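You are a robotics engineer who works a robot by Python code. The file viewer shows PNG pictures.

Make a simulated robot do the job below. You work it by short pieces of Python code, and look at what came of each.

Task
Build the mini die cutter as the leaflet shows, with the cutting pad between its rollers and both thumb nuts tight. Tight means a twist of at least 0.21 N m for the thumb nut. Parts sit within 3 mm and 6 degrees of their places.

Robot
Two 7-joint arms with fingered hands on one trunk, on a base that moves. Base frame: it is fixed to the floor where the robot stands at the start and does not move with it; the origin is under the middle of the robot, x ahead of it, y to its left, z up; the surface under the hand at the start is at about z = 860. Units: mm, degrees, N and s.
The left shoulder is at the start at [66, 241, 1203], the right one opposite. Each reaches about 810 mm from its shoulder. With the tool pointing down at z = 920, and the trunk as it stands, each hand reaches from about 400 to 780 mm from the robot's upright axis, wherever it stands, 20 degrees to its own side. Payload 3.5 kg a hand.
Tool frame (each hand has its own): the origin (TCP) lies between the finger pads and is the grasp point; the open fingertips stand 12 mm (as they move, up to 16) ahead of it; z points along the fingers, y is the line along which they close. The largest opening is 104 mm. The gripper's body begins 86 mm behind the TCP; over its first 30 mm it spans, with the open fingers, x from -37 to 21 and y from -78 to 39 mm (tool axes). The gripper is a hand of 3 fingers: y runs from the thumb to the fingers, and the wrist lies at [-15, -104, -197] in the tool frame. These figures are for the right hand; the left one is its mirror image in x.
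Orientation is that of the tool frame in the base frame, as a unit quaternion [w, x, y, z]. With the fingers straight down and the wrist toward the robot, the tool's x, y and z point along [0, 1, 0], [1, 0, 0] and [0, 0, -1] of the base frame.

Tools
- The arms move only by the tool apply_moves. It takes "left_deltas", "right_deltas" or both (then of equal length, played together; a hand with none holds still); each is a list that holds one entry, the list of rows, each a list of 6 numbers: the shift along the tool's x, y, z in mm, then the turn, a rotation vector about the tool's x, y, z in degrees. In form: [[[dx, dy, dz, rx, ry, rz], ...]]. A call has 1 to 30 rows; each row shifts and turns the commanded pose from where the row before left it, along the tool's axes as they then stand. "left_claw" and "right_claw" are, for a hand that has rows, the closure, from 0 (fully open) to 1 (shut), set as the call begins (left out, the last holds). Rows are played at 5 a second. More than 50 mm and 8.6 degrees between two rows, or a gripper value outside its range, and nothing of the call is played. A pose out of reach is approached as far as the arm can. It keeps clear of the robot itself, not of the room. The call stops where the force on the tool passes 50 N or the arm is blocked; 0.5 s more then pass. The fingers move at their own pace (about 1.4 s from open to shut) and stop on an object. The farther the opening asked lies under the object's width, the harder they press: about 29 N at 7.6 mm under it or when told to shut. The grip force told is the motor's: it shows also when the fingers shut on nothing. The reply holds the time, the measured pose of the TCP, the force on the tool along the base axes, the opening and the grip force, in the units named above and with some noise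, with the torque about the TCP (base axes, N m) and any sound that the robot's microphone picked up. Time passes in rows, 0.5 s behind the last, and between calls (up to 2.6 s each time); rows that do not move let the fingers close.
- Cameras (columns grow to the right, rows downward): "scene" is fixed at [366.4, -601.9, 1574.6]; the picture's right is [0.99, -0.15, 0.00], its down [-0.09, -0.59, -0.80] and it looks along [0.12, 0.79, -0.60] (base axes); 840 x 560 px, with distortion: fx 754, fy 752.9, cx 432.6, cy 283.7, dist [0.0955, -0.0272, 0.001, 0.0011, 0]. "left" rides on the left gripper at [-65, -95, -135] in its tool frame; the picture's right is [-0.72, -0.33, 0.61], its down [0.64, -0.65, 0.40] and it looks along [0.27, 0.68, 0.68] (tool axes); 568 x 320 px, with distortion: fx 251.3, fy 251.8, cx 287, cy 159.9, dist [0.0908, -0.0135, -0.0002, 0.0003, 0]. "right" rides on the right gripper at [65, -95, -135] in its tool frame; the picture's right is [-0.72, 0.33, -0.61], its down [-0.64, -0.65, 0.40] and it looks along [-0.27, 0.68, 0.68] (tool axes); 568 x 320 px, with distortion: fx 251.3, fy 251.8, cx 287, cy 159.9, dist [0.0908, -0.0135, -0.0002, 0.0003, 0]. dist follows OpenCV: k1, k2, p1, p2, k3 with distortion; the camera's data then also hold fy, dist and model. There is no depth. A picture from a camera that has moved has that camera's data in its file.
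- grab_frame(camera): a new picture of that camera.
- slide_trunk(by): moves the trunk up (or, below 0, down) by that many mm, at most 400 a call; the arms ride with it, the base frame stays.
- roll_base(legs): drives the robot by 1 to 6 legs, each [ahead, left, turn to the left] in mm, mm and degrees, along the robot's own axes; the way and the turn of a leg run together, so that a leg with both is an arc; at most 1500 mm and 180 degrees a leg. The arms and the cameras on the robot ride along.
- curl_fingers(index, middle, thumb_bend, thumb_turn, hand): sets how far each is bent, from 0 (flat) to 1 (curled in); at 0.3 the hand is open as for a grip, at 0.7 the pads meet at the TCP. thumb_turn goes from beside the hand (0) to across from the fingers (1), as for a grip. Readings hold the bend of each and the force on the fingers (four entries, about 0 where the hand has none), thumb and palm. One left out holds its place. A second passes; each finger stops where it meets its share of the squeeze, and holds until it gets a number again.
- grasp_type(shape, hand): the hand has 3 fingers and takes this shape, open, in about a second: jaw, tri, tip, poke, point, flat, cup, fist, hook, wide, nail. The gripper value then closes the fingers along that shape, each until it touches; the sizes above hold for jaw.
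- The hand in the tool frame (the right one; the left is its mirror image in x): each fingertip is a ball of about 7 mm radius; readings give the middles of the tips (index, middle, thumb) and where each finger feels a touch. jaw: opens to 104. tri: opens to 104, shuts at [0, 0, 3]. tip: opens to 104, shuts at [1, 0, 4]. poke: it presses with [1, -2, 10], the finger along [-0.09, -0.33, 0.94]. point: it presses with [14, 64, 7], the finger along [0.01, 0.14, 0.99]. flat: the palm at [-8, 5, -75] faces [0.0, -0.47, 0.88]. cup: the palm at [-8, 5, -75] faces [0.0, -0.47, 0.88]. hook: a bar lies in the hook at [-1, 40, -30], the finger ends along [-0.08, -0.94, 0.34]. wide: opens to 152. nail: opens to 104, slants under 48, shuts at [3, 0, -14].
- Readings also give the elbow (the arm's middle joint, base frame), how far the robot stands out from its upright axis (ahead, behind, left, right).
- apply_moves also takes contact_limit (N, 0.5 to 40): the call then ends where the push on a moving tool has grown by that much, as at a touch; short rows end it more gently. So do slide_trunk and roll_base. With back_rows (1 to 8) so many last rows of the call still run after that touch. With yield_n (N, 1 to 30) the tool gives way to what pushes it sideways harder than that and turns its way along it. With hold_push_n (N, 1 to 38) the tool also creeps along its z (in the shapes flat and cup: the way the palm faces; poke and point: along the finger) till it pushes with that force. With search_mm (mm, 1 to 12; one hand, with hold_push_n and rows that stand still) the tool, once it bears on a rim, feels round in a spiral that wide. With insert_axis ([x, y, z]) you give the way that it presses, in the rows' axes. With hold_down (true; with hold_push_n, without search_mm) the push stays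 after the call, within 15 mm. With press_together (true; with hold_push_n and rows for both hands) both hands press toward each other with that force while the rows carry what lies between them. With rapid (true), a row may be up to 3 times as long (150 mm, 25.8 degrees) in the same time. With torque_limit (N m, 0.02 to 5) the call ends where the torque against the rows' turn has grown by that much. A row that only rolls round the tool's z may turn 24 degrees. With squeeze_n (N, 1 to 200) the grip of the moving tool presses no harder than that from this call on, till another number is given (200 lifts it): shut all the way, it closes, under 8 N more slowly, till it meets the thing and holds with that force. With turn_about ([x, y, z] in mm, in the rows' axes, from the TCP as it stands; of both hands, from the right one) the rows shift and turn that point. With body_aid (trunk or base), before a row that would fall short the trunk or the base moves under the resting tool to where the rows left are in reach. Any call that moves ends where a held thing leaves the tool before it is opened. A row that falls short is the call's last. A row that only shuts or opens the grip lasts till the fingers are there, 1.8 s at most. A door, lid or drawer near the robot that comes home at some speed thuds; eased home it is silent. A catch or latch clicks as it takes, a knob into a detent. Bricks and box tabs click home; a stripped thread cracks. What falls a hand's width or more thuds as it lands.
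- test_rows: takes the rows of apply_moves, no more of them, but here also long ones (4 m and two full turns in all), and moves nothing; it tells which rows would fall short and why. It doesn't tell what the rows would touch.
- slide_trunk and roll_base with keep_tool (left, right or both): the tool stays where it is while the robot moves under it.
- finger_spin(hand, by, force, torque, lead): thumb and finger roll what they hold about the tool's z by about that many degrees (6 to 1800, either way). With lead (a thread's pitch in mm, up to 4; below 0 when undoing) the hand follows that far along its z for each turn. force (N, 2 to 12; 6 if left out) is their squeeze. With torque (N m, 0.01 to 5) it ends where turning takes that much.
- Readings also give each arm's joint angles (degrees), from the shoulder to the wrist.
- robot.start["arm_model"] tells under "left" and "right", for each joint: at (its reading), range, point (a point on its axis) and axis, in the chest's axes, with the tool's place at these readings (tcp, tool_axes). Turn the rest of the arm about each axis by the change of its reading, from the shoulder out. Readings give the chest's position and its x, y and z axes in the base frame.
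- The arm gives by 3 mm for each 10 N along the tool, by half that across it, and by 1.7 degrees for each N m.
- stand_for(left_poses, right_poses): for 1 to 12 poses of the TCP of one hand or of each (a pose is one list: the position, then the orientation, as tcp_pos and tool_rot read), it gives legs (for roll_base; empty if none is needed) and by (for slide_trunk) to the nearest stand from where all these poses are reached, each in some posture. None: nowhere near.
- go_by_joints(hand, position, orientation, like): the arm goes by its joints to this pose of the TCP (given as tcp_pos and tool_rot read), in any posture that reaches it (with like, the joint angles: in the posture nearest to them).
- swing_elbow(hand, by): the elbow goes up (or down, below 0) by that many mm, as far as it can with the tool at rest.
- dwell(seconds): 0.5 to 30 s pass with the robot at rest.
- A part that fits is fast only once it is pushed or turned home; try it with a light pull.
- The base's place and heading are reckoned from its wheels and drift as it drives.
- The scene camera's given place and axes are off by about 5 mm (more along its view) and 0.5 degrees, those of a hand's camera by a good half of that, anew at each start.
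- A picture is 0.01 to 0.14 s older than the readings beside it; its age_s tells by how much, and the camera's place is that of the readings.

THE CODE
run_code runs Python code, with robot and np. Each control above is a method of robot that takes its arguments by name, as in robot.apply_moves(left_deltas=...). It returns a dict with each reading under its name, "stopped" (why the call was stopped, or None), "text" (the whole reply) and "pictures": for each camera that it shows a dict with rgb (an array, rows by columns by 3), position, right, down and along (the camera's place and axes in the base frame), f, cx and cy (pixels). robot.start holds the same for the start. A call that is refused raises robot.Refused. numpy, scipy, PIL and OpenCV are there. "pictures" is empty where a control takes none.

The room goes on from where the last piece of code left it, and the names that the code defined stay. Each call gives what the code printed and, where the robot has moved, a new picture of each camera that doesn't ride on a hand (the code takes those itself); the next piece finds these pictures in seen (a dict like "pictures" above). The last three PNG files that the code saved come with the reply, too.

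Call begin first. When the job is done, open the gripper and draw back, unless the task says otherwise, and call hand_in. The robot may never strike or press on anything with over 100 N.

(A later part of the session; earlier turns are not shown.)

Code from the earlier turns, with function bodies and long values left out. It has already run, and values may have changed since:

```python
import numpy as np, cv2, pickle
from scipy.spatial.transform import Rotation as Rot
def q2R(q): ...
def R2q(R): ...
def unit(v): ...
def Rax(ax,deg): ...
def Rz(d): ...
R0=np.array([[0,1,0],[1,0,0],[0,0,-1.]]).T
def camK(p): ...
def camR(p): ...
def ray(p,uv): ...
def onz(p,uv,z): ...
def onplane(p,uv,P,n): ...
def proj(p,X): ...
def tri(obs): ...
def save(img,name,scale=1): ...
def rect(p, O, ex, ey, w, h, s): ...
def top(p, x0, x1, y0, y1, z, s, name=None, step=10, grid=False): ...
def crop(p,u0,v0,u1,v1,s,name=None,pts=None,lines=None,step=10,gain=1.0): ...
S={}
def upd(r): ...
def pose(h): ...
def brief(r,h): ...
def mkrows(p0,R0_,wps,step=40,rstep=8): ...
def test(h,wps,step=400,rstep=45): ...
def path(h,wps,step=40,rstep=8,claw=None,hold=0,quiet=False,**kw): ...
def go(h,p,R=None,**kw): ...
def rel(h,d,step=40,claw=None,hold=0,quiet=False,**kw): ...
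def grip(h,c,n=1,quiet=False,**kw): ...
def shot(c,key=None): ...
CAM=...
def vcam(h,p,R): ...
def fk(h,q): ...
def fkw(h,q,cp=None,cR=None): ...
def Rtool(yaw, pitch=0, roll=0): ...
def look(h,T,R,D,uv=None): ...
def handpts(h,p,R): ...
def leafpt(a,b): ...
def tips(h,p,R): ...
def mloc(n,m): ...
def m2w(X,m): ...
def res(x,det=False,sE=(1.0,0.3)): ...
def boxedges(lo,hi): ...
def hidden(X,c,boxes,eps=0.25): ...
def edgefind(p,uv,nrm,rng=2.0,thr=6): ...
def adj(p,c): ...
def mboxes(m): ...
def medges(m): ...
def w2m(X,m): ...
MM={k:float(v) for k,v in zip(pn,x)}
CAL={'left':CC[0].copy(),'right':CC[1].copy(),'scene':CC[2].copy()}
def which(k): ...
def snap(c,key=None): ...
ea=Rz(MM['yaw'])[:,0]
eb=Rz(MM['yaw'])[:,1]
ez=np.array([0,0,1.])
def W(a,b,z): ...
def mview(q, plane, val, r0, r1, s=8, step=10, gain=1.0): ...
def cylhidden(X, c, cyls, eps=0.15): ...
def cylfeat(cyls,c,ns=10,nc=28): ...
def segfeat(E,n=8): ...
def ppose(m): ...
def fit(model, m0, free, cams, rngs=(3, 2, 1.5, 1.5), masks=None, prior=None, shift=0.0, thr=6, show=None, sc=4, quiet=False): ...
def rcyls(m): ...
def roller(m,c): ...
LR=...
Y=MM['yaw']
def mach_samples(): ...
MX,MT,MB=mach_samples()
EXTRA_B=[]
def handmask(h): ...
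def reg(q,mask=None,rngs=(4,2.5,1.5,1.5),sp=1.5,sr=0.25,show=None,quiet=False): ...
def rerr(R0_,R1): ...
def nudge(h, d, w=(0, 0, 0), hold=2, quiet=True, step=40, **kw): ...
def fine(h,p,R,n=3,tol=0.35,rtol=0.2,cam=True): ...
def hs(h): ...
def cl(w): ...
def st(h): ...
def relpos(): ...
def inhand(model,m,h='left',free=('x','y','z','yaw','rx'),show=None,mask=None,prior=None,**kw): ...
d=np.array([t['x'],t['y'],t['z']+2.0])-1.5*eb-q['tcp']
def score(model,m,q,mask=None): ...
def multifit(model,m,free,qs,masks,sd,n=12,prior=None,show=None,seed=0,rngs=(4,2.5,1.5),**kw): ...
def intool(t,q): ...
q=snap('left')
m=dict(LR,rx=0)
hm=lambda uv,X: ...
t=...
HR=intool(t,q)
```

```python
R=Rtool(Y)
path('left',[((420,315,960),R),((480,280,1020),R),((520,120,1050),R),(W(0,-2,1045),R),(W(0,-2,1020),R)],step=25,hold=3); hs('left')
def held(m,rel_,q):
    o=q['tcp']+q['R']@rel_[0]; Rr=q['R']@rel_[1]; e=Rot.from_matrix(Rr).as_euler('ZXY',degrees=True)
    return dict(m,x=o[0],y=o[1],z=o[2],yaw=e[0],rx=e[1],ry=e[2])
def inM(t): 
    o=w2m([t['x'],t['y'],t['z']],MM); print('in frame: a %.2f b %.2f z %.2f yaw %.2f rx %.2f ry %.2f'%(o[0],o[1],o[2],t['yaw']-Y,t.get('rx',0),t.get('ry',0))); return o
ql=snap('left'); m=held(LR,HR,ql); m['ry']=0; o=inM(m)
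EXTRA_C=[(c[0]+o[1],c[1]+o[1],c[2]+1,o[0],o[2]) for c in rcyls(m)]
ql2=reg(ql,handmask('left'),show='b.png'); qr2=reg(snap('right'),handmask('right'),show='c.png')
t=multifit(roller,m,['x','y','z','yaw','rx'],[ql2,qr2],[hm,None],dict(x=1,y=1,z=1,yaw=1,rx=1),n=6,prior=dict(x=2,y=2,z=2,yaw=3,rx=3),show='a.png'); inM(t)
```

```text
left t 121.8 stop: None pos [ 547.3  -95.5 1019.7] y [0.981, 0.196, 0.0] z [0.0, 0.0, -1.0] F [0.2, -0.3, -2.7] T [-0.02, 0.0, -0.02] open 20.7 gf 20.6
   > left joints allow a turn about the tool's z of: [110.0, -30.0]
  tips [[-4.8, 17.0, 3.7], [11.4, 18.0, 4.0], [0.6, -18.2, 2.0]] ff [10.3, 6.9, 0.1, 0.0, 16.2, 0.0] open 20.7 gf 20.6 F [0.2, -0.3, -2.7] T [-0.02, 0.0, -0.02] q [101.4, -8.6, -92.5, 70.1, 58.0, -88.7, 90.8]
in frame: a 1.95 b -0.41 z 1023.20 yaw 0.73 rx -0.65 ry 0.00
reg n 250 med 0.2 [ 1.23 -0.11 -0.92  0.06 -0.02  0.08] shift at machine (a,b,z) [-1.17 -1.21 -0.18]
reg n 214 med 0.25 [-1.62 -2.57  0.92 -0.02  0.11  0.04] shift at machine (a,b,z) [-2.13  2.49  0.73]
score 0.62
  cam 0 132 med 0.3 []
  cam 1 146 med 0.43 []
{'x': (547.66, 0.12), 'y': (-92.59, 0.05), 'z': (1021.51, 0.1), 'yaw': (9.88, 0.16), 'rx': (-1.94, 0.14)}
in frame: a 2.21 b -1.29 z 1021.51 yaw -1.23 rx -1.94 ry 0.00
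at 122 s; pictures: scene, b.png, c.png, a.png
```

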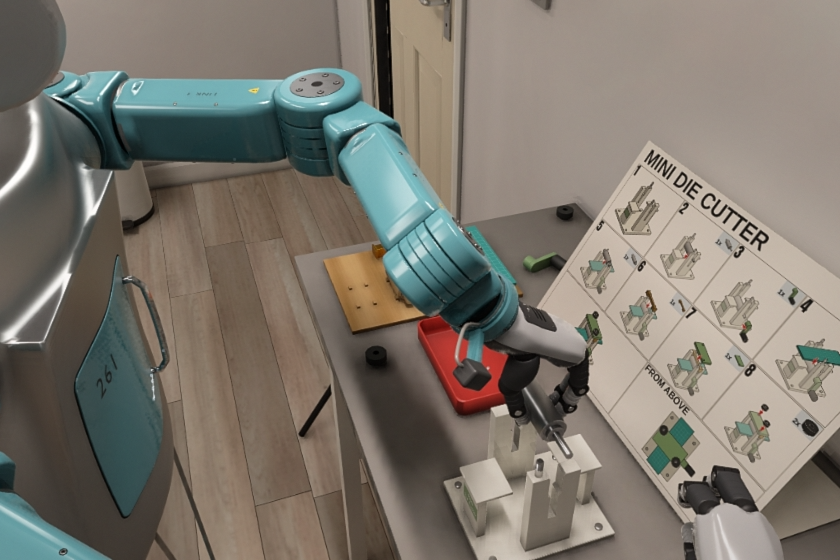

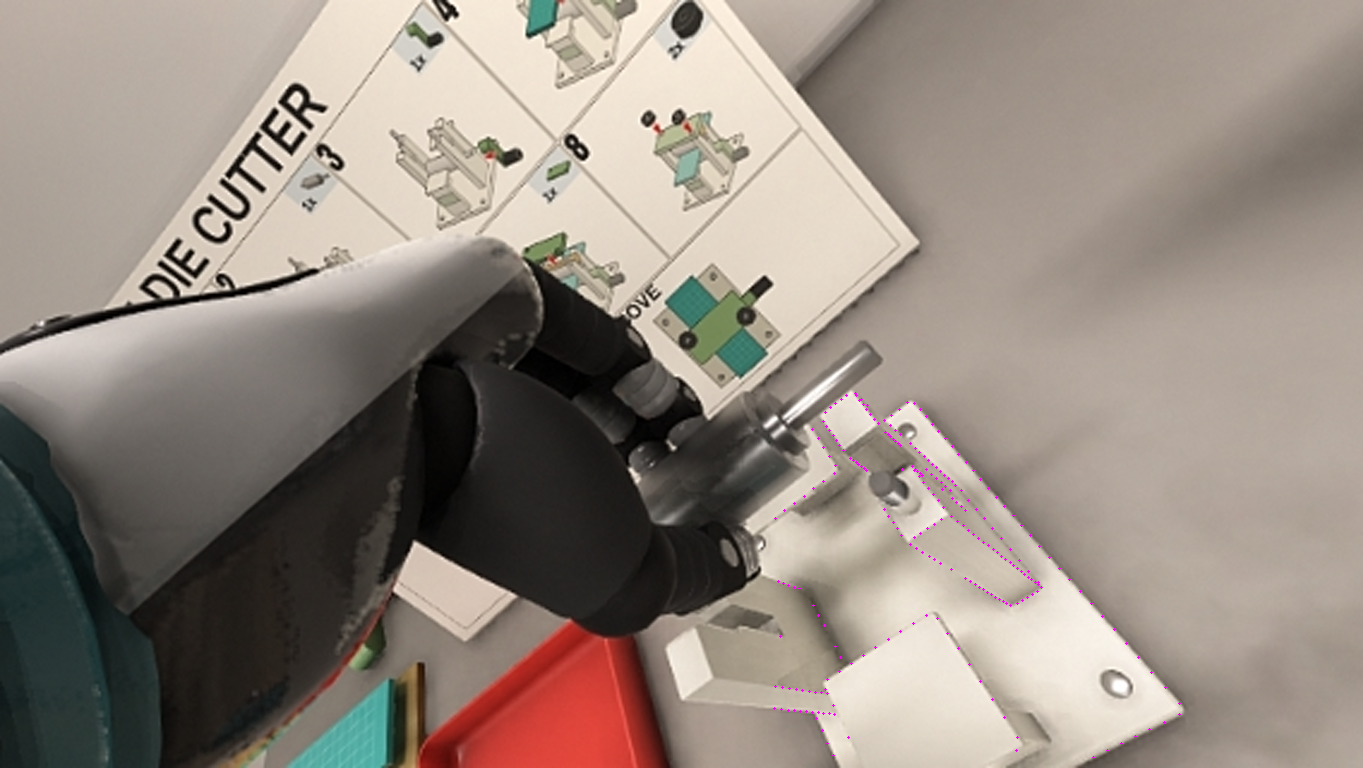

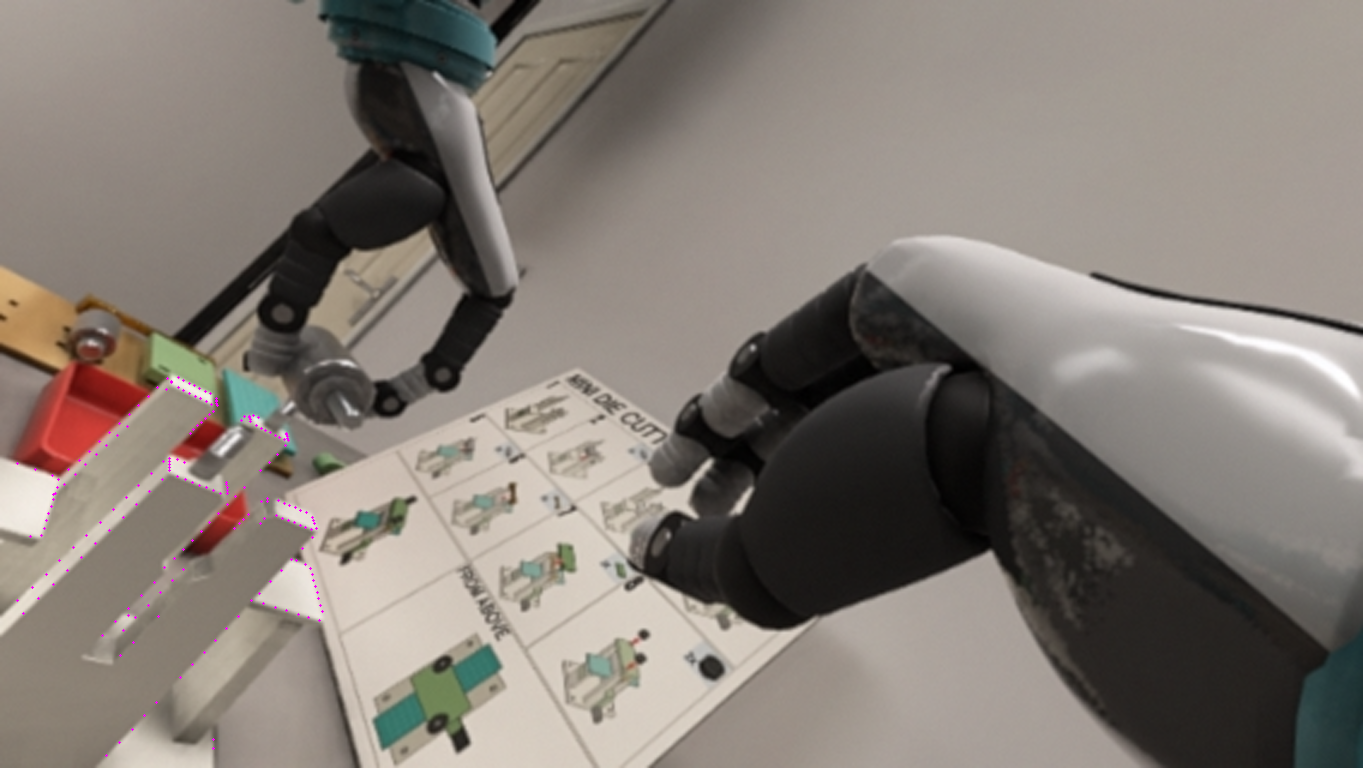

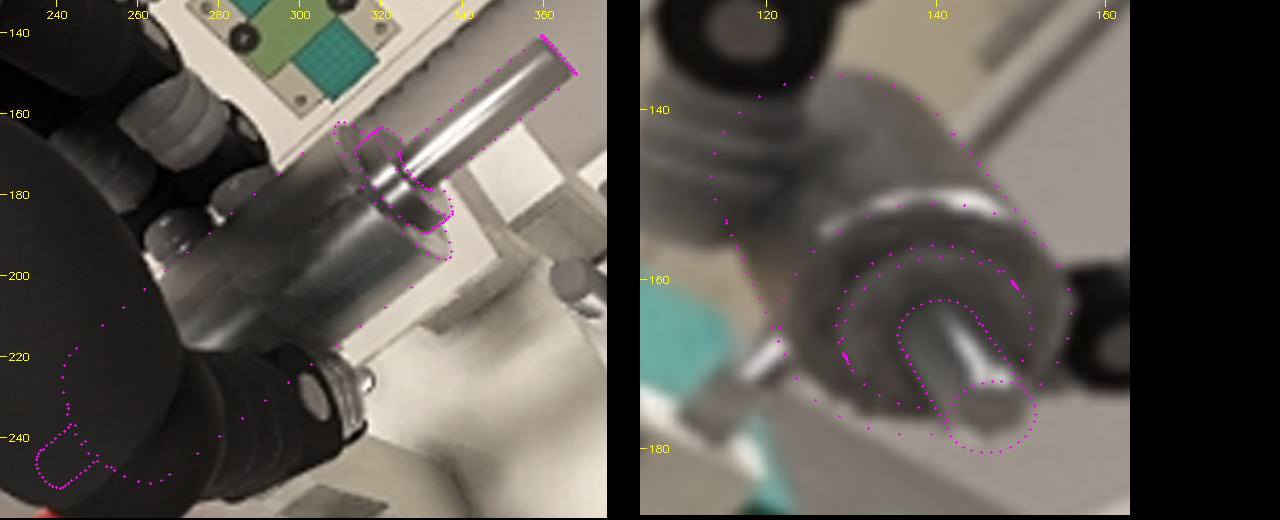

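```python
cands=[]
for yaw,pit,D in [(20,50,270),(30,50,260),(20,40,260),(10,45,270),(40,50,250)]:
    Ro=Rtool(yaw,pit); po=look('right',W(0,-10,975),Ro,D,(170,135)); c=vcam('right',po,Ro); hp=handpts('right',po,Ro)
    print(yaw,pit,'tcp',w2m(po,MM),'cam',w2m(c['position'],MM),'zmin',hp[:,2].min().round(),'wrist',hp[-1]); test('right',[((560,-330,1080),Rtool(45,50)),(po,Ro)]); cands.append((po,Ro))
```

```text
20 50 tcp [ -86.04 -119.43  993.39] cam [-258.58  -80.61 1007.4 ] zmin 934.0 wrist [ 284.35 -314.11 1040.35]
every row is in reach
right fingertips at the last pose, as now bent (base frame): [[491.0, -217.0, 1000.0], [497.0, -233.0, 1000.0], [478.0, -228.0, 981.0]]
30 50 tcp [ -56.75 -128.47  992.19] cam [-233.42 -120.2  1006.2 ] zmin 933.0 wrist [ 333.24 -350.63 1039.15]
every row is in reach
right fingertips at the last pose, as now bent (base frame): [[520.0, -218.0, 999.0], [529.0, -233.0, 999.0], [509.0, -232.0, 980.0]]
20 40 tcp [ -72.13 -116.14 1007.91] cam [-239.8   -76.55 1050.27] zmin 956.0 wrist [ 308.14 -304.27 1091.98]
every row is in reach
right fingertips at the last pose, as now bent (base frame): [[505.0, -210.0, 1012.0], [511.0, -226.0, 1013.0], [489.0, -223.0, 997.0]]
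10 45 tcp [-101.74 -102.87 1002.21] cam [-263.08  -34.71 1030.49] zmin 946.0 wrist [ 258.24 -264.04 1067.97]
every row is in reach
right fingertips at the last pose, as now bent (base frame): [[475.0, -205.0, 1008.0], [478.0, -222.0, 1008.0], [458.0, -214.0, 991.0]]
40 50 tcp [ -27.21 -130.79  990.99] cam [-202.63 -153.32 1005.  ] zmin 932.0 wrist [ 386.59 -376.8  1037.95]
every row is in reach
right fingertips at the last pose, as now bent (base frame): [[548.0, -214.0, 997.0], [559.0, -227.0, 997.0], [539.0, -230.0, 979.0]]
at 122 s; pictures: scene
```

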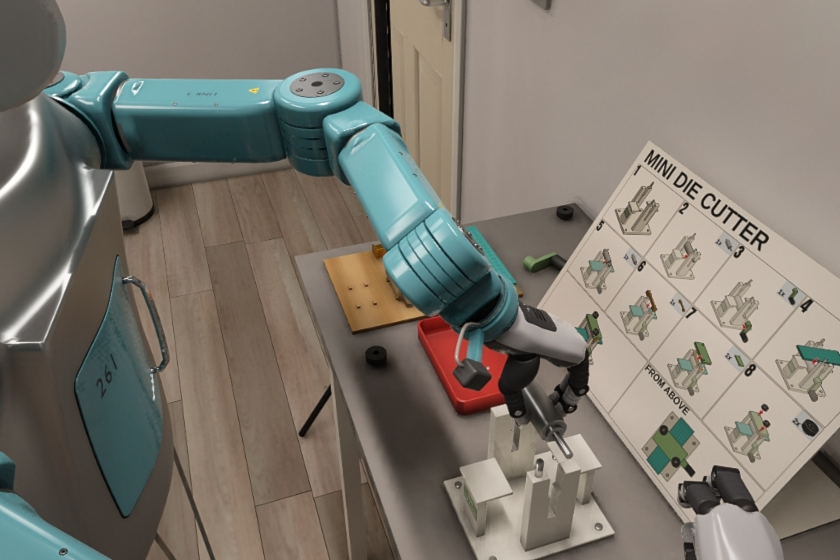

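```python
Ro=Rtool(18,50); po=look('right',W(0,-10,962),Ro,280,(170,140)); print(w2m(po,MM))
path('right',[((560,-330,1080),Rtool(45,50)),(po+[-10,-40,10],Ro),(po,Ro)],hold=2); print(S['right_joint angles'],S['right_elbow'])
nudge('left',-2*ea+1.2*eb)
nudge('left',[0,0,-27],step=5,contact_limit=3,quiet=False)
def measure(model,m,rel_,free,cyl=None,box=None,lmask=None,rmask=None,show='a.png',n=5,cams=('left','right'),h='left'):
    global EXTRA_C,EXTRA_B
    ql=snap(h); m=held(m,rel_,ql); o=inM(m)
    if 'ry' not in free: m['ry']=0
    EXTRA_C=list(FIX_C)+([(c[0]+o[1],c[1]+o[1],c[2]+1,o[0],o[2]) for c in cyl] if cyl else [])
    EXTRA_B=list(FIX_B)+([(lo+o,hi+o) for lo,hi in box] if box else [])
    qs=[];ms=[]
    for c in cams:
        q=ql if c==h else snap(c)
        q=reg(q,handmask(c) if c!='scene' else None); qs.append(q); um={'left':lmask,'right':rmask}.get(c)
        ms.append(lambda uv,X,q=q,um=um:(~hidden(w2m(X,MM),w2m(q['position'],MM),MB+list(FIX_B)))&(um(uv,X) if um else True))
    t=multifit(model,m,free,qs,ms,dict(x=.8,y=.8,z=.8,yaw=1,rx=1,ry=1),n=n,prior=dict(x=2,y=2,z=2,yaw=3,rx=3,ry=3),show=show); inM(t)
    return t,qs
FIX_C=[];FIX_B=[]
t,qs=measure(roller,LR,HR,['x','y','z','yaw','rx'],cyl=rcyls(LR),lmask=hm)
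save(mview(qs[1],'a',0,(-80,70),(930,1030),8,10,1.2),'b.png'); save(qs[1]['rgb'],'c.png',2)
```

```text
[ -99.68 -115.54  985.42]
right t 124.7 stop: None pos [ 469.9 -227.   985.7] y [0.609, 0.2, 0.768] z [0.731, 0.235, -0.641] F [-0.6, -0.3, 0.4] T [-0.03, -0.04, 0.02] open 9.4 gf 0.1
   > right joints allow a turn about the tool's z of: [120.0, -290.0]
[-2.4, 62.2, -21.1, 135.6, 144.5, 30.7, -94.8] [68.3, -501.4, 1051.7]
left t 127.2 stop: None pos [545.1 -93.2 993.7] y [0.981, 0.196, 0.0] z [0.0, 0.0, -1.0] F [0.2, -0.1, -3.2] T [-0.02, -0.03, -0.01] open 20.9 gf 20.0
   > left joints allow a turn about the tool's z of: [120.0, -30.0]
in frame: a -1.11 b 0.60 z 996.02 yaw 0.73 rx -0.68 ry 0.00
reg n 208 med 0.19 [ 0.59  0.12  0.08  0.03 -0.01  0.03] shift at machine (a,b,z) [-0.31 -0.32 -0.51]
reg n 304 med 0.29 [ 1.75 -1.45  0.83 -0.02  0.13  0.14] shift at machine (a,b,z) [ 0.4  -0.09  1.72]
score 0.63
  cam 0 139 med 0.29 []
  cam 1 190 med 0.34 []
{'x': (543.96, 0.11), 'y': (-91.8, 0.05), 'z': (995.14, 0.07), 'yaw': (12.38, 0.13), 'rx': (-1.51, 0.09)}
in frame: a -1.27 b 0.21 z 995.14 yaw 1.26 rx -1.51 ry 0.00
at 127 s; pictures: scene, a.png, b.png, c.png
```

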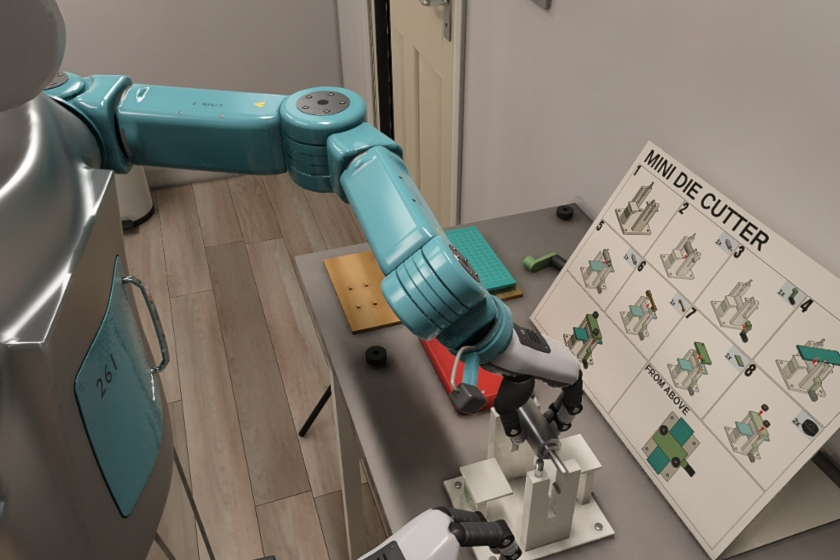

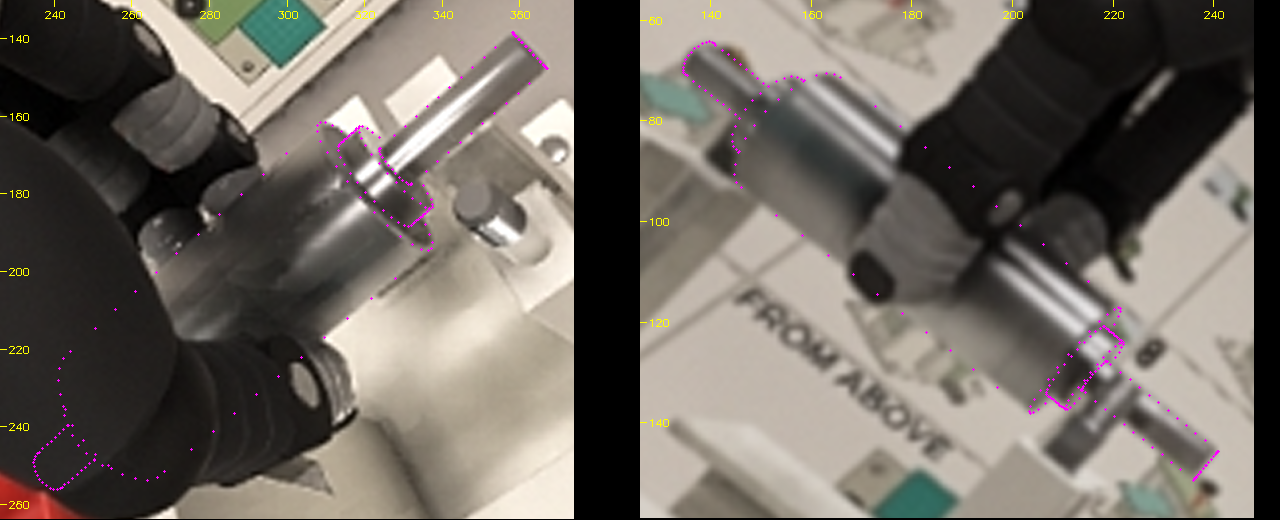

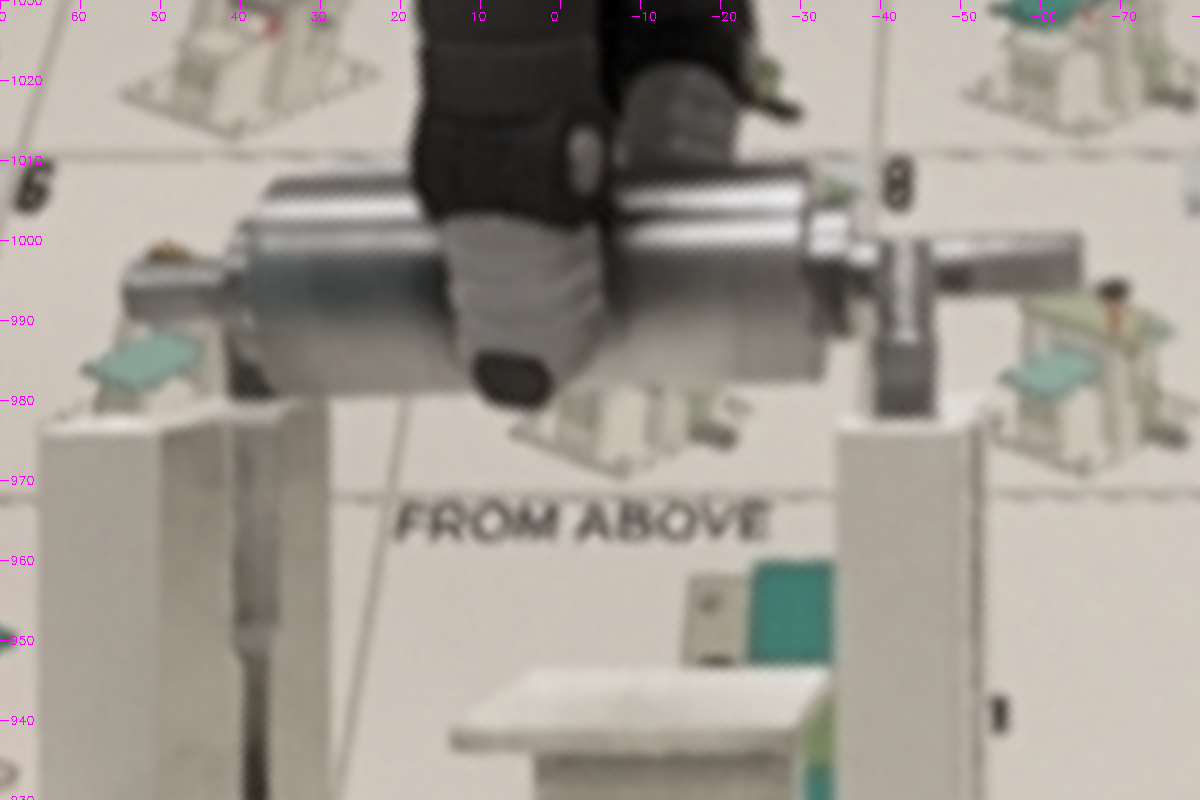

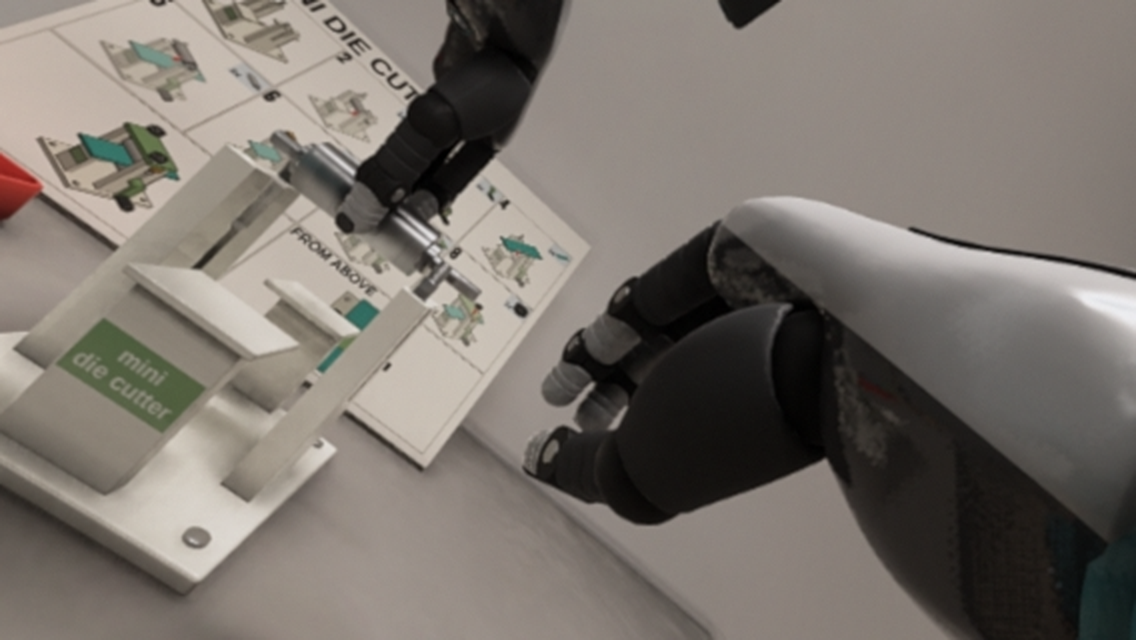

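```python
HR=intool(t,dict(tcp=qs[0]['position']-(camR(adj(qs[0],-CAL['left'])).T@CAM['left'][1])@CAM['left'][0],R=camR(adj(qs[0],-CAL['left'])).T@CAM['left'][1]))
nudge('left',1.0*ea+[0,0,-3],1.5*ea+[0,0,-0.5])
t,qs=measure(roller,LR,HR,['x','y','z','yaw','rx'],cyl=rcyls(LR),lmask=hm,cams=('left','right','scene'))
save(mview(qs[1],'a',0,(-80,70),(950,1030),8,10,1.2),'b.png')
```

```text
in tool [ 2.4   1.08 -1.88] rot [-1.49 -0.2   1.1 ]
in frame: a 0.47 b 0.02 z 990.78 yaw 0.77 rx 0.12 ry -0.02
reg n 215 med 0.18 [-0.73  0.62 -0.69 -0.02  0.    0.02] shift at machine (a,b,z) [-0.58  0.68  0.7 ]
reg n 295 med 0.29 [ 1.81 -1.37  0.75 -0.02  0.12  0.11] shift at machine (a,b,z) [ 0.33 -0.21  1.76]
reg n 277 med 0.15 [ 0.04  0.46  0.77 -0.   -0.    0.01] shift at machine (a,b,z) [ 0.22  0.33 -0.78]
score 0.57
  cam 0 136 med 0.33 []
  cam 1 189 med 0.33 []
  cam 2 107 med 0.23 []
{'x': (544.0, 0.09), 'y': (-91.52, 0.05), 'z': (991.93, 0.05), 'yaw': (11.83, 0.11), 'rx': (-0.12, 0.07)}
in frame: a -1.17 b 0.47 z 991.93 yaw 0.72 rx -0.12 ry 0.00
at 128 s; pictures: scene, a.png, b.png
```

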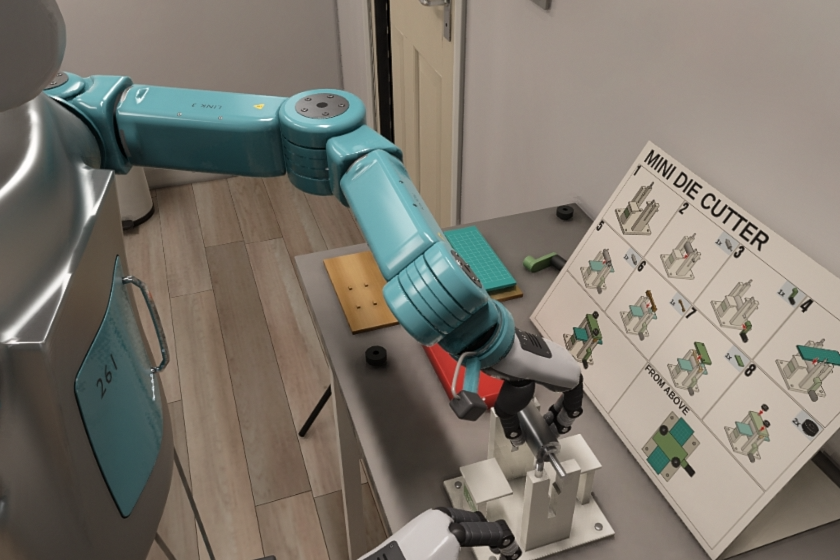

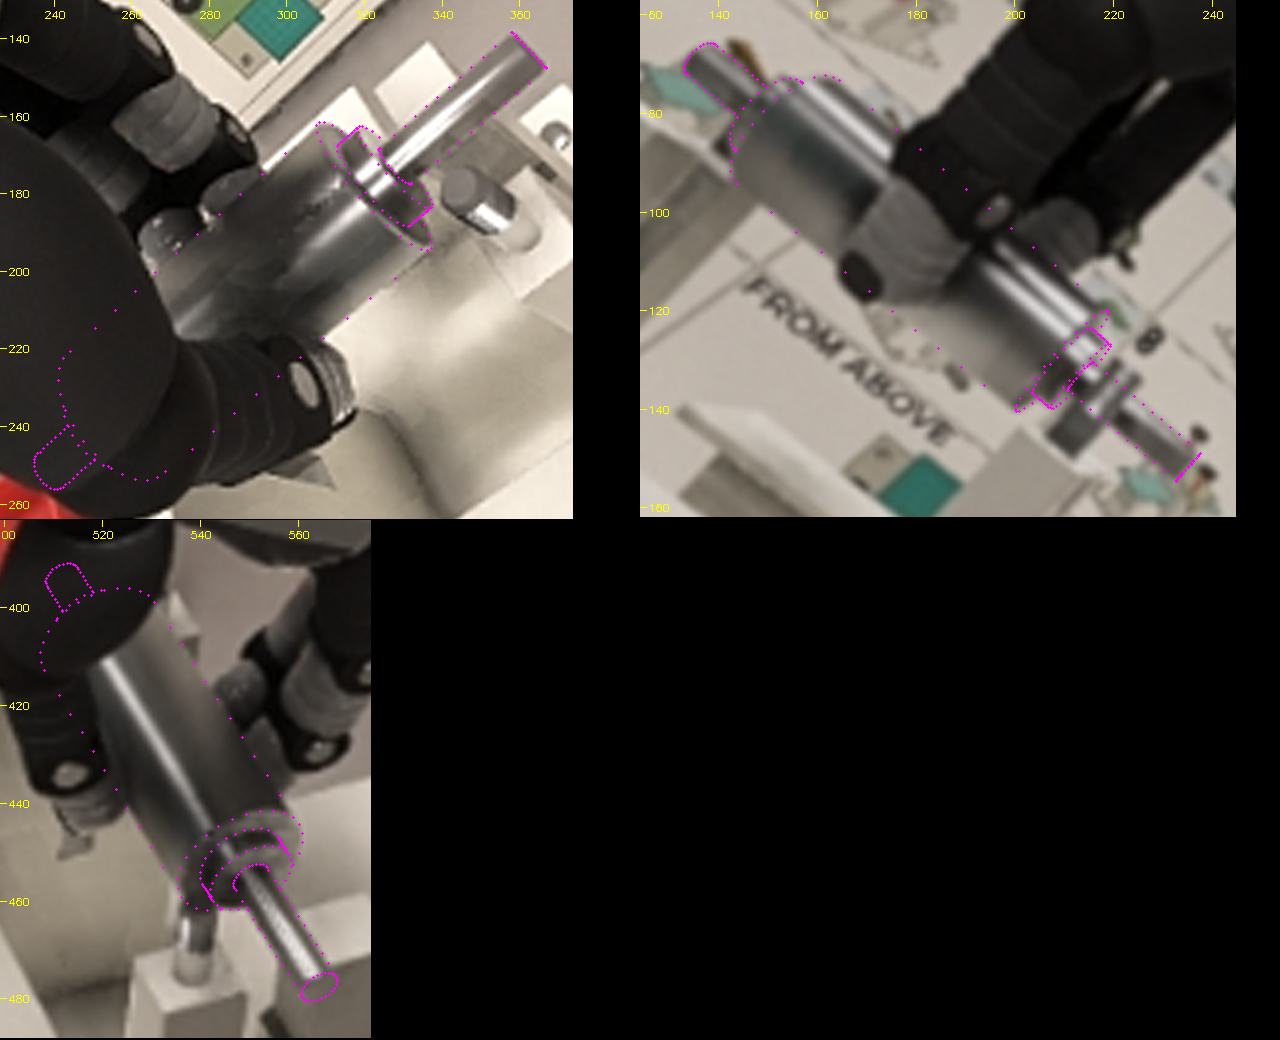

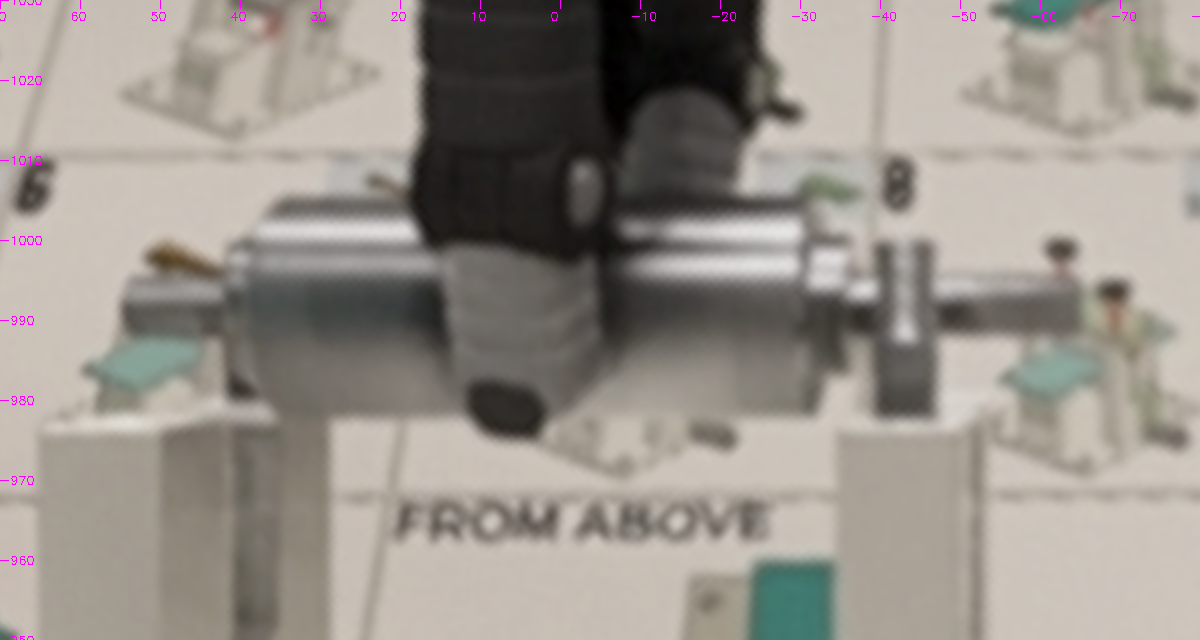

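```python
nudge('left',0.8*ea-0.5*eb,[0,0,-0.5])
r=nudge('left',[0,0,-30],step=1.5,contact_limit=2.5,quiet=False); hs('left')
t,qs=measure(roller,LR,HR,['x','y','z','yaw','rx'],cyl=rcyls(LR),lmask=hm,cams=('left','right','scene'),n=3)
save(mview(qs[1],'a',0,(-80,70),(930,1010),8,10,1.2),'b.png')
```

```text
left t 133.2 stop: None pos [546.4 -92.6 959.5] y [0.984, 0.179, -0.003] z [-0.008, 0.028, -1.0] F [1.4, -1.1, -3.0] T [0.0, 0.01, 0.0] open 20.8 gf 19.9
   > left joints allow a turn about the tool's z of: [110.0, -30.0]
  tips [[-4.8, 17.0, 3.7], [11.1, 18.0, 4.5], [0.1, -18.3, 3.5]] ff [9.9, 7.1, 0.1, 0.0, 16.1, 0.0] open 20.8 gf 19.9 F [1.4, -1.1, -3.0] T [0.0, 0.01, 0.0] q [92.3, -9.1, -92.8, 68.9, 49.3, -87.5, 90.1]
in frame: a 1.98 b 1.21 z 961.86 yaw 0.23 rx 0.14 ry 0.01
reg n 186 med 0.14 [ 0.69  0.16  0.32  0.07 -0.12  0.05] shift at machine (a,b,z) [-0.42 -0.44 -1.01]
reg n 287 med 0.26 [ 2.13 -1.62  0.81  0.03  0.18  0.08] shift at machine (a,b,z) [ 0.28 -0.19  1.89]
reg n 298 med 0.18 [ 0.15  0.74  1.01 -0.02 -0.    0.  ] shift at machine (a,b,z) [ 0.34  0.48 -1.02]
score 0.49
  cam 0 59 med 0.27 []
  cam 1 107 med 0.48 []
  cam 2 56 med 0.49 []
{'x': (545.95, 0.16), 'y': (-91.16, 0.06), 'z': (962.29, 0.12), 'yaw': (10.26, 0.19), 'rx': (0.69, 0.13)}
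in frame: a 0.81 b 0.45 z 962.29 yaw -0.85 rx 0.69 ry 0.00
at 133 s; pictures: scene, a.png, b.png
```

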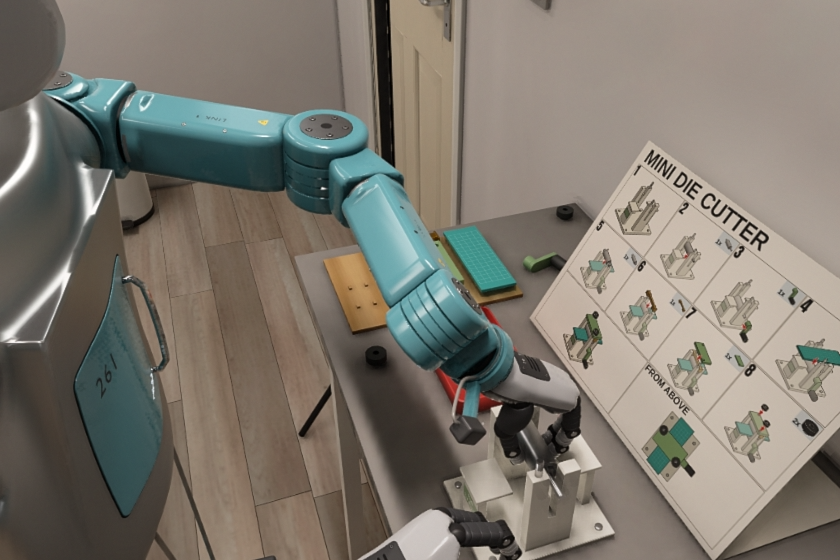

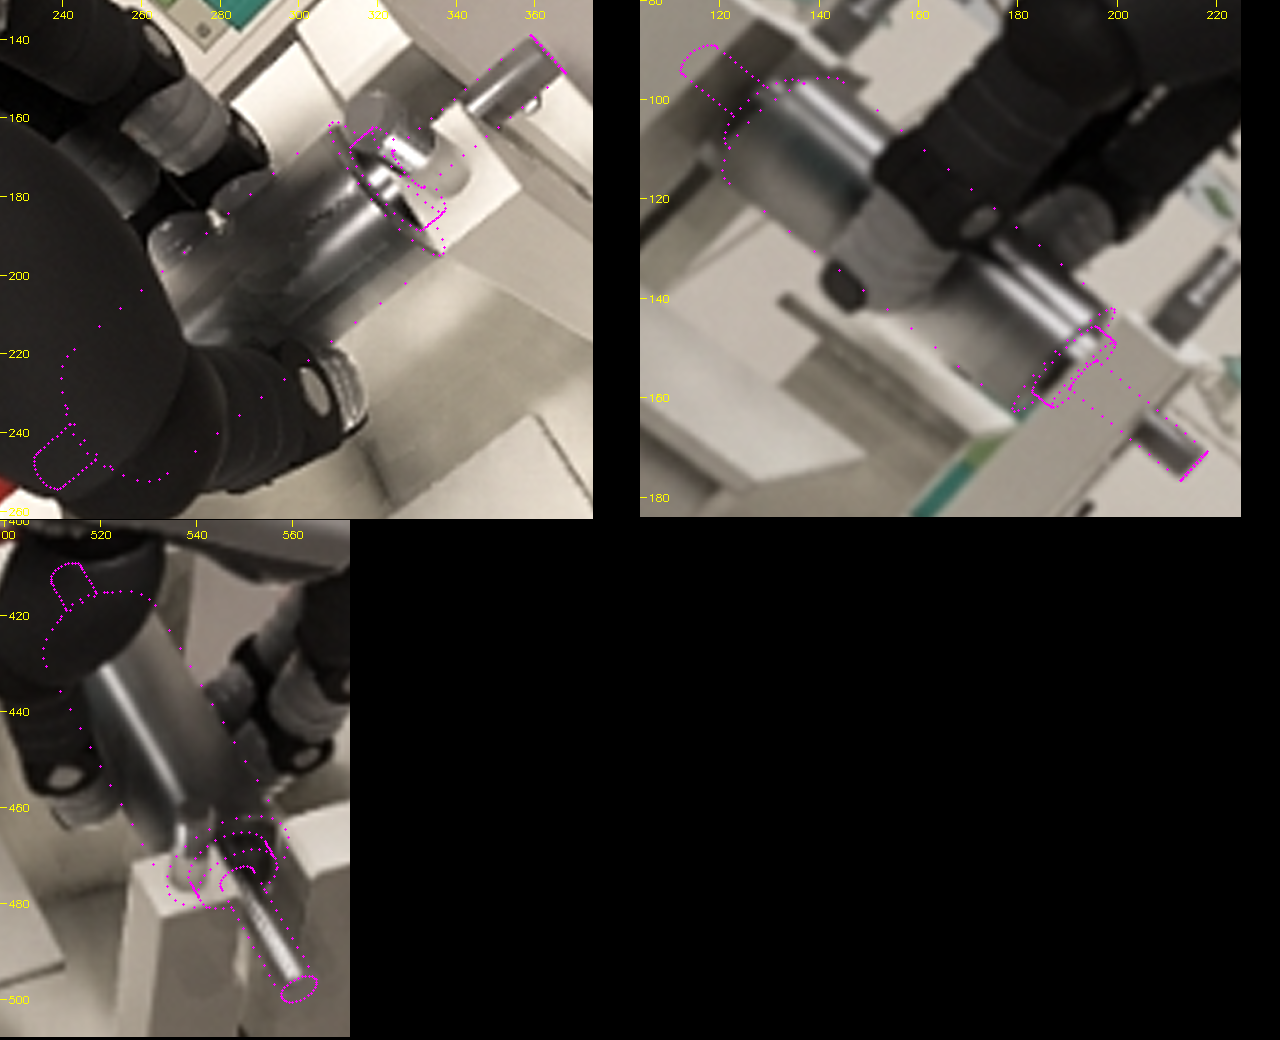

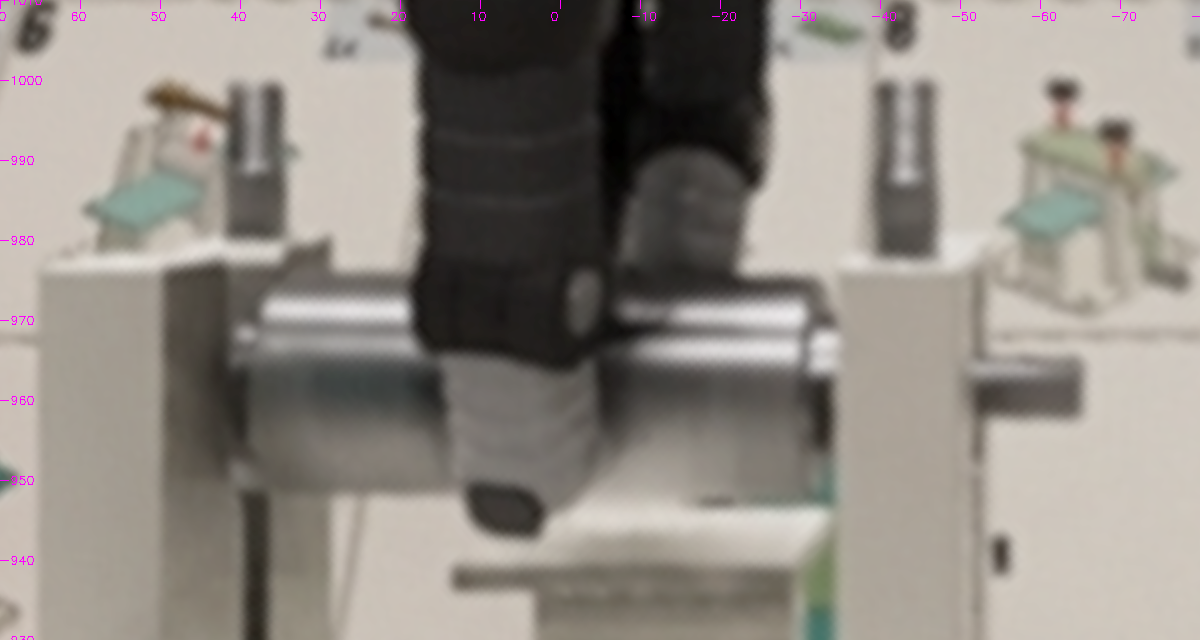

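```python
nudge('right',-35*eb-10*ez)
nudge('left',-0.7*ea-0.3*eb,[0,0,0.3])
r=nudge('left',[0,0,-36],step=1.3,contact_limit=3,quiet=False); hs('left'); print(S['left_touch'])
t,qs=measure(roller,LR,HR,['x','y','z','yaw','rx'],cyl=rcyls(LR),lmask=hm,cams=('left','right','scene'),n=2)
save(mview(qs[1],'a',0,(-80,70),(905,1000),8,10,1.2),'b.png'); save(mview(qs[2],'b',-60,(-70,70),(900,1000),6,10,1.2),'c.png')
```

```text
left t 140.4 stop: stopped in row 27 (left hand): the force on the tool changed by as much as was asked; the commanded pose now lies on the row's line, as far along as the tool got pos [544.1 -92.4 927.4] y [0.984, 0.18, -0.003] z [-0.008, 0.028, -1.0] F [-0.7, -0.8, -2.3] T [0.03, -0.04, 0.02] open 7.4 gf 19.8
   > left joints allow a turn about the tool's z of: [110.0, -20.0]
   > stopped in row 27 (left hand): the force on the tool changed by as much as was asked; the commanded pose now lies on the row's line, as far along as the tool got
  tips [[-5.5, 6.1, 2.4], [10.9, 1.9, 1.0], [-0.2, -5.6, 0.5]] ff [12.2, 0.1, 0.0, 0.0, 15.4, 0.0] open 7.4 gf 19.8 F [-0.7, -0.8, -2.3] T [0.03, -0.04, 0.02] q [88.8, -9.5, -94.7, 67.7, 46.5, -85.4, 91.3]
[[-6.1, 16.1, -18.4], None, [0.1, -10.2, -20.2]]
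in frame: a -0.48 b 1.05 z 930.93 yaw 0.29 rx 0.22 ry 0.04
reg n 139 med 0.23 [ 0.27  0.47  0.29 -0.01  0.05  0.14] shift at machine (a,b,z) [-0.19  0.27 -0.49]
reg n 268 med 0.23 [ 1.21 -0.37 -0.97 -0.08 -0.01  0.15] shift at machine (a,b,z) [-1.18 -0.45  0.9 ]
reg n 288 med 0.18 [ 0.11  0.2   0.72  0.01 -0.   -0.01] shift at machine (a,b,z) [ 0.25  0.28 -0.69]
score 0.37
  cam 0 22 med 0.24 []
  cam 1 39 med 0.41 []
  cam 2 32 med 0.86 []
{'x': (547.88, 0.22), 'y': (-89.73, 0.09), 'z': (932.47, 0.15), 'yaw': (13.41, 0.29), 'rx': (2.58, 0.23)}
in frame: a 2.97 b 1.48 z 932.47 yaw 2.29 rx 2.58 ry 0.00
at 140 s; pictures: scene, a.png, b.png, c.png
```

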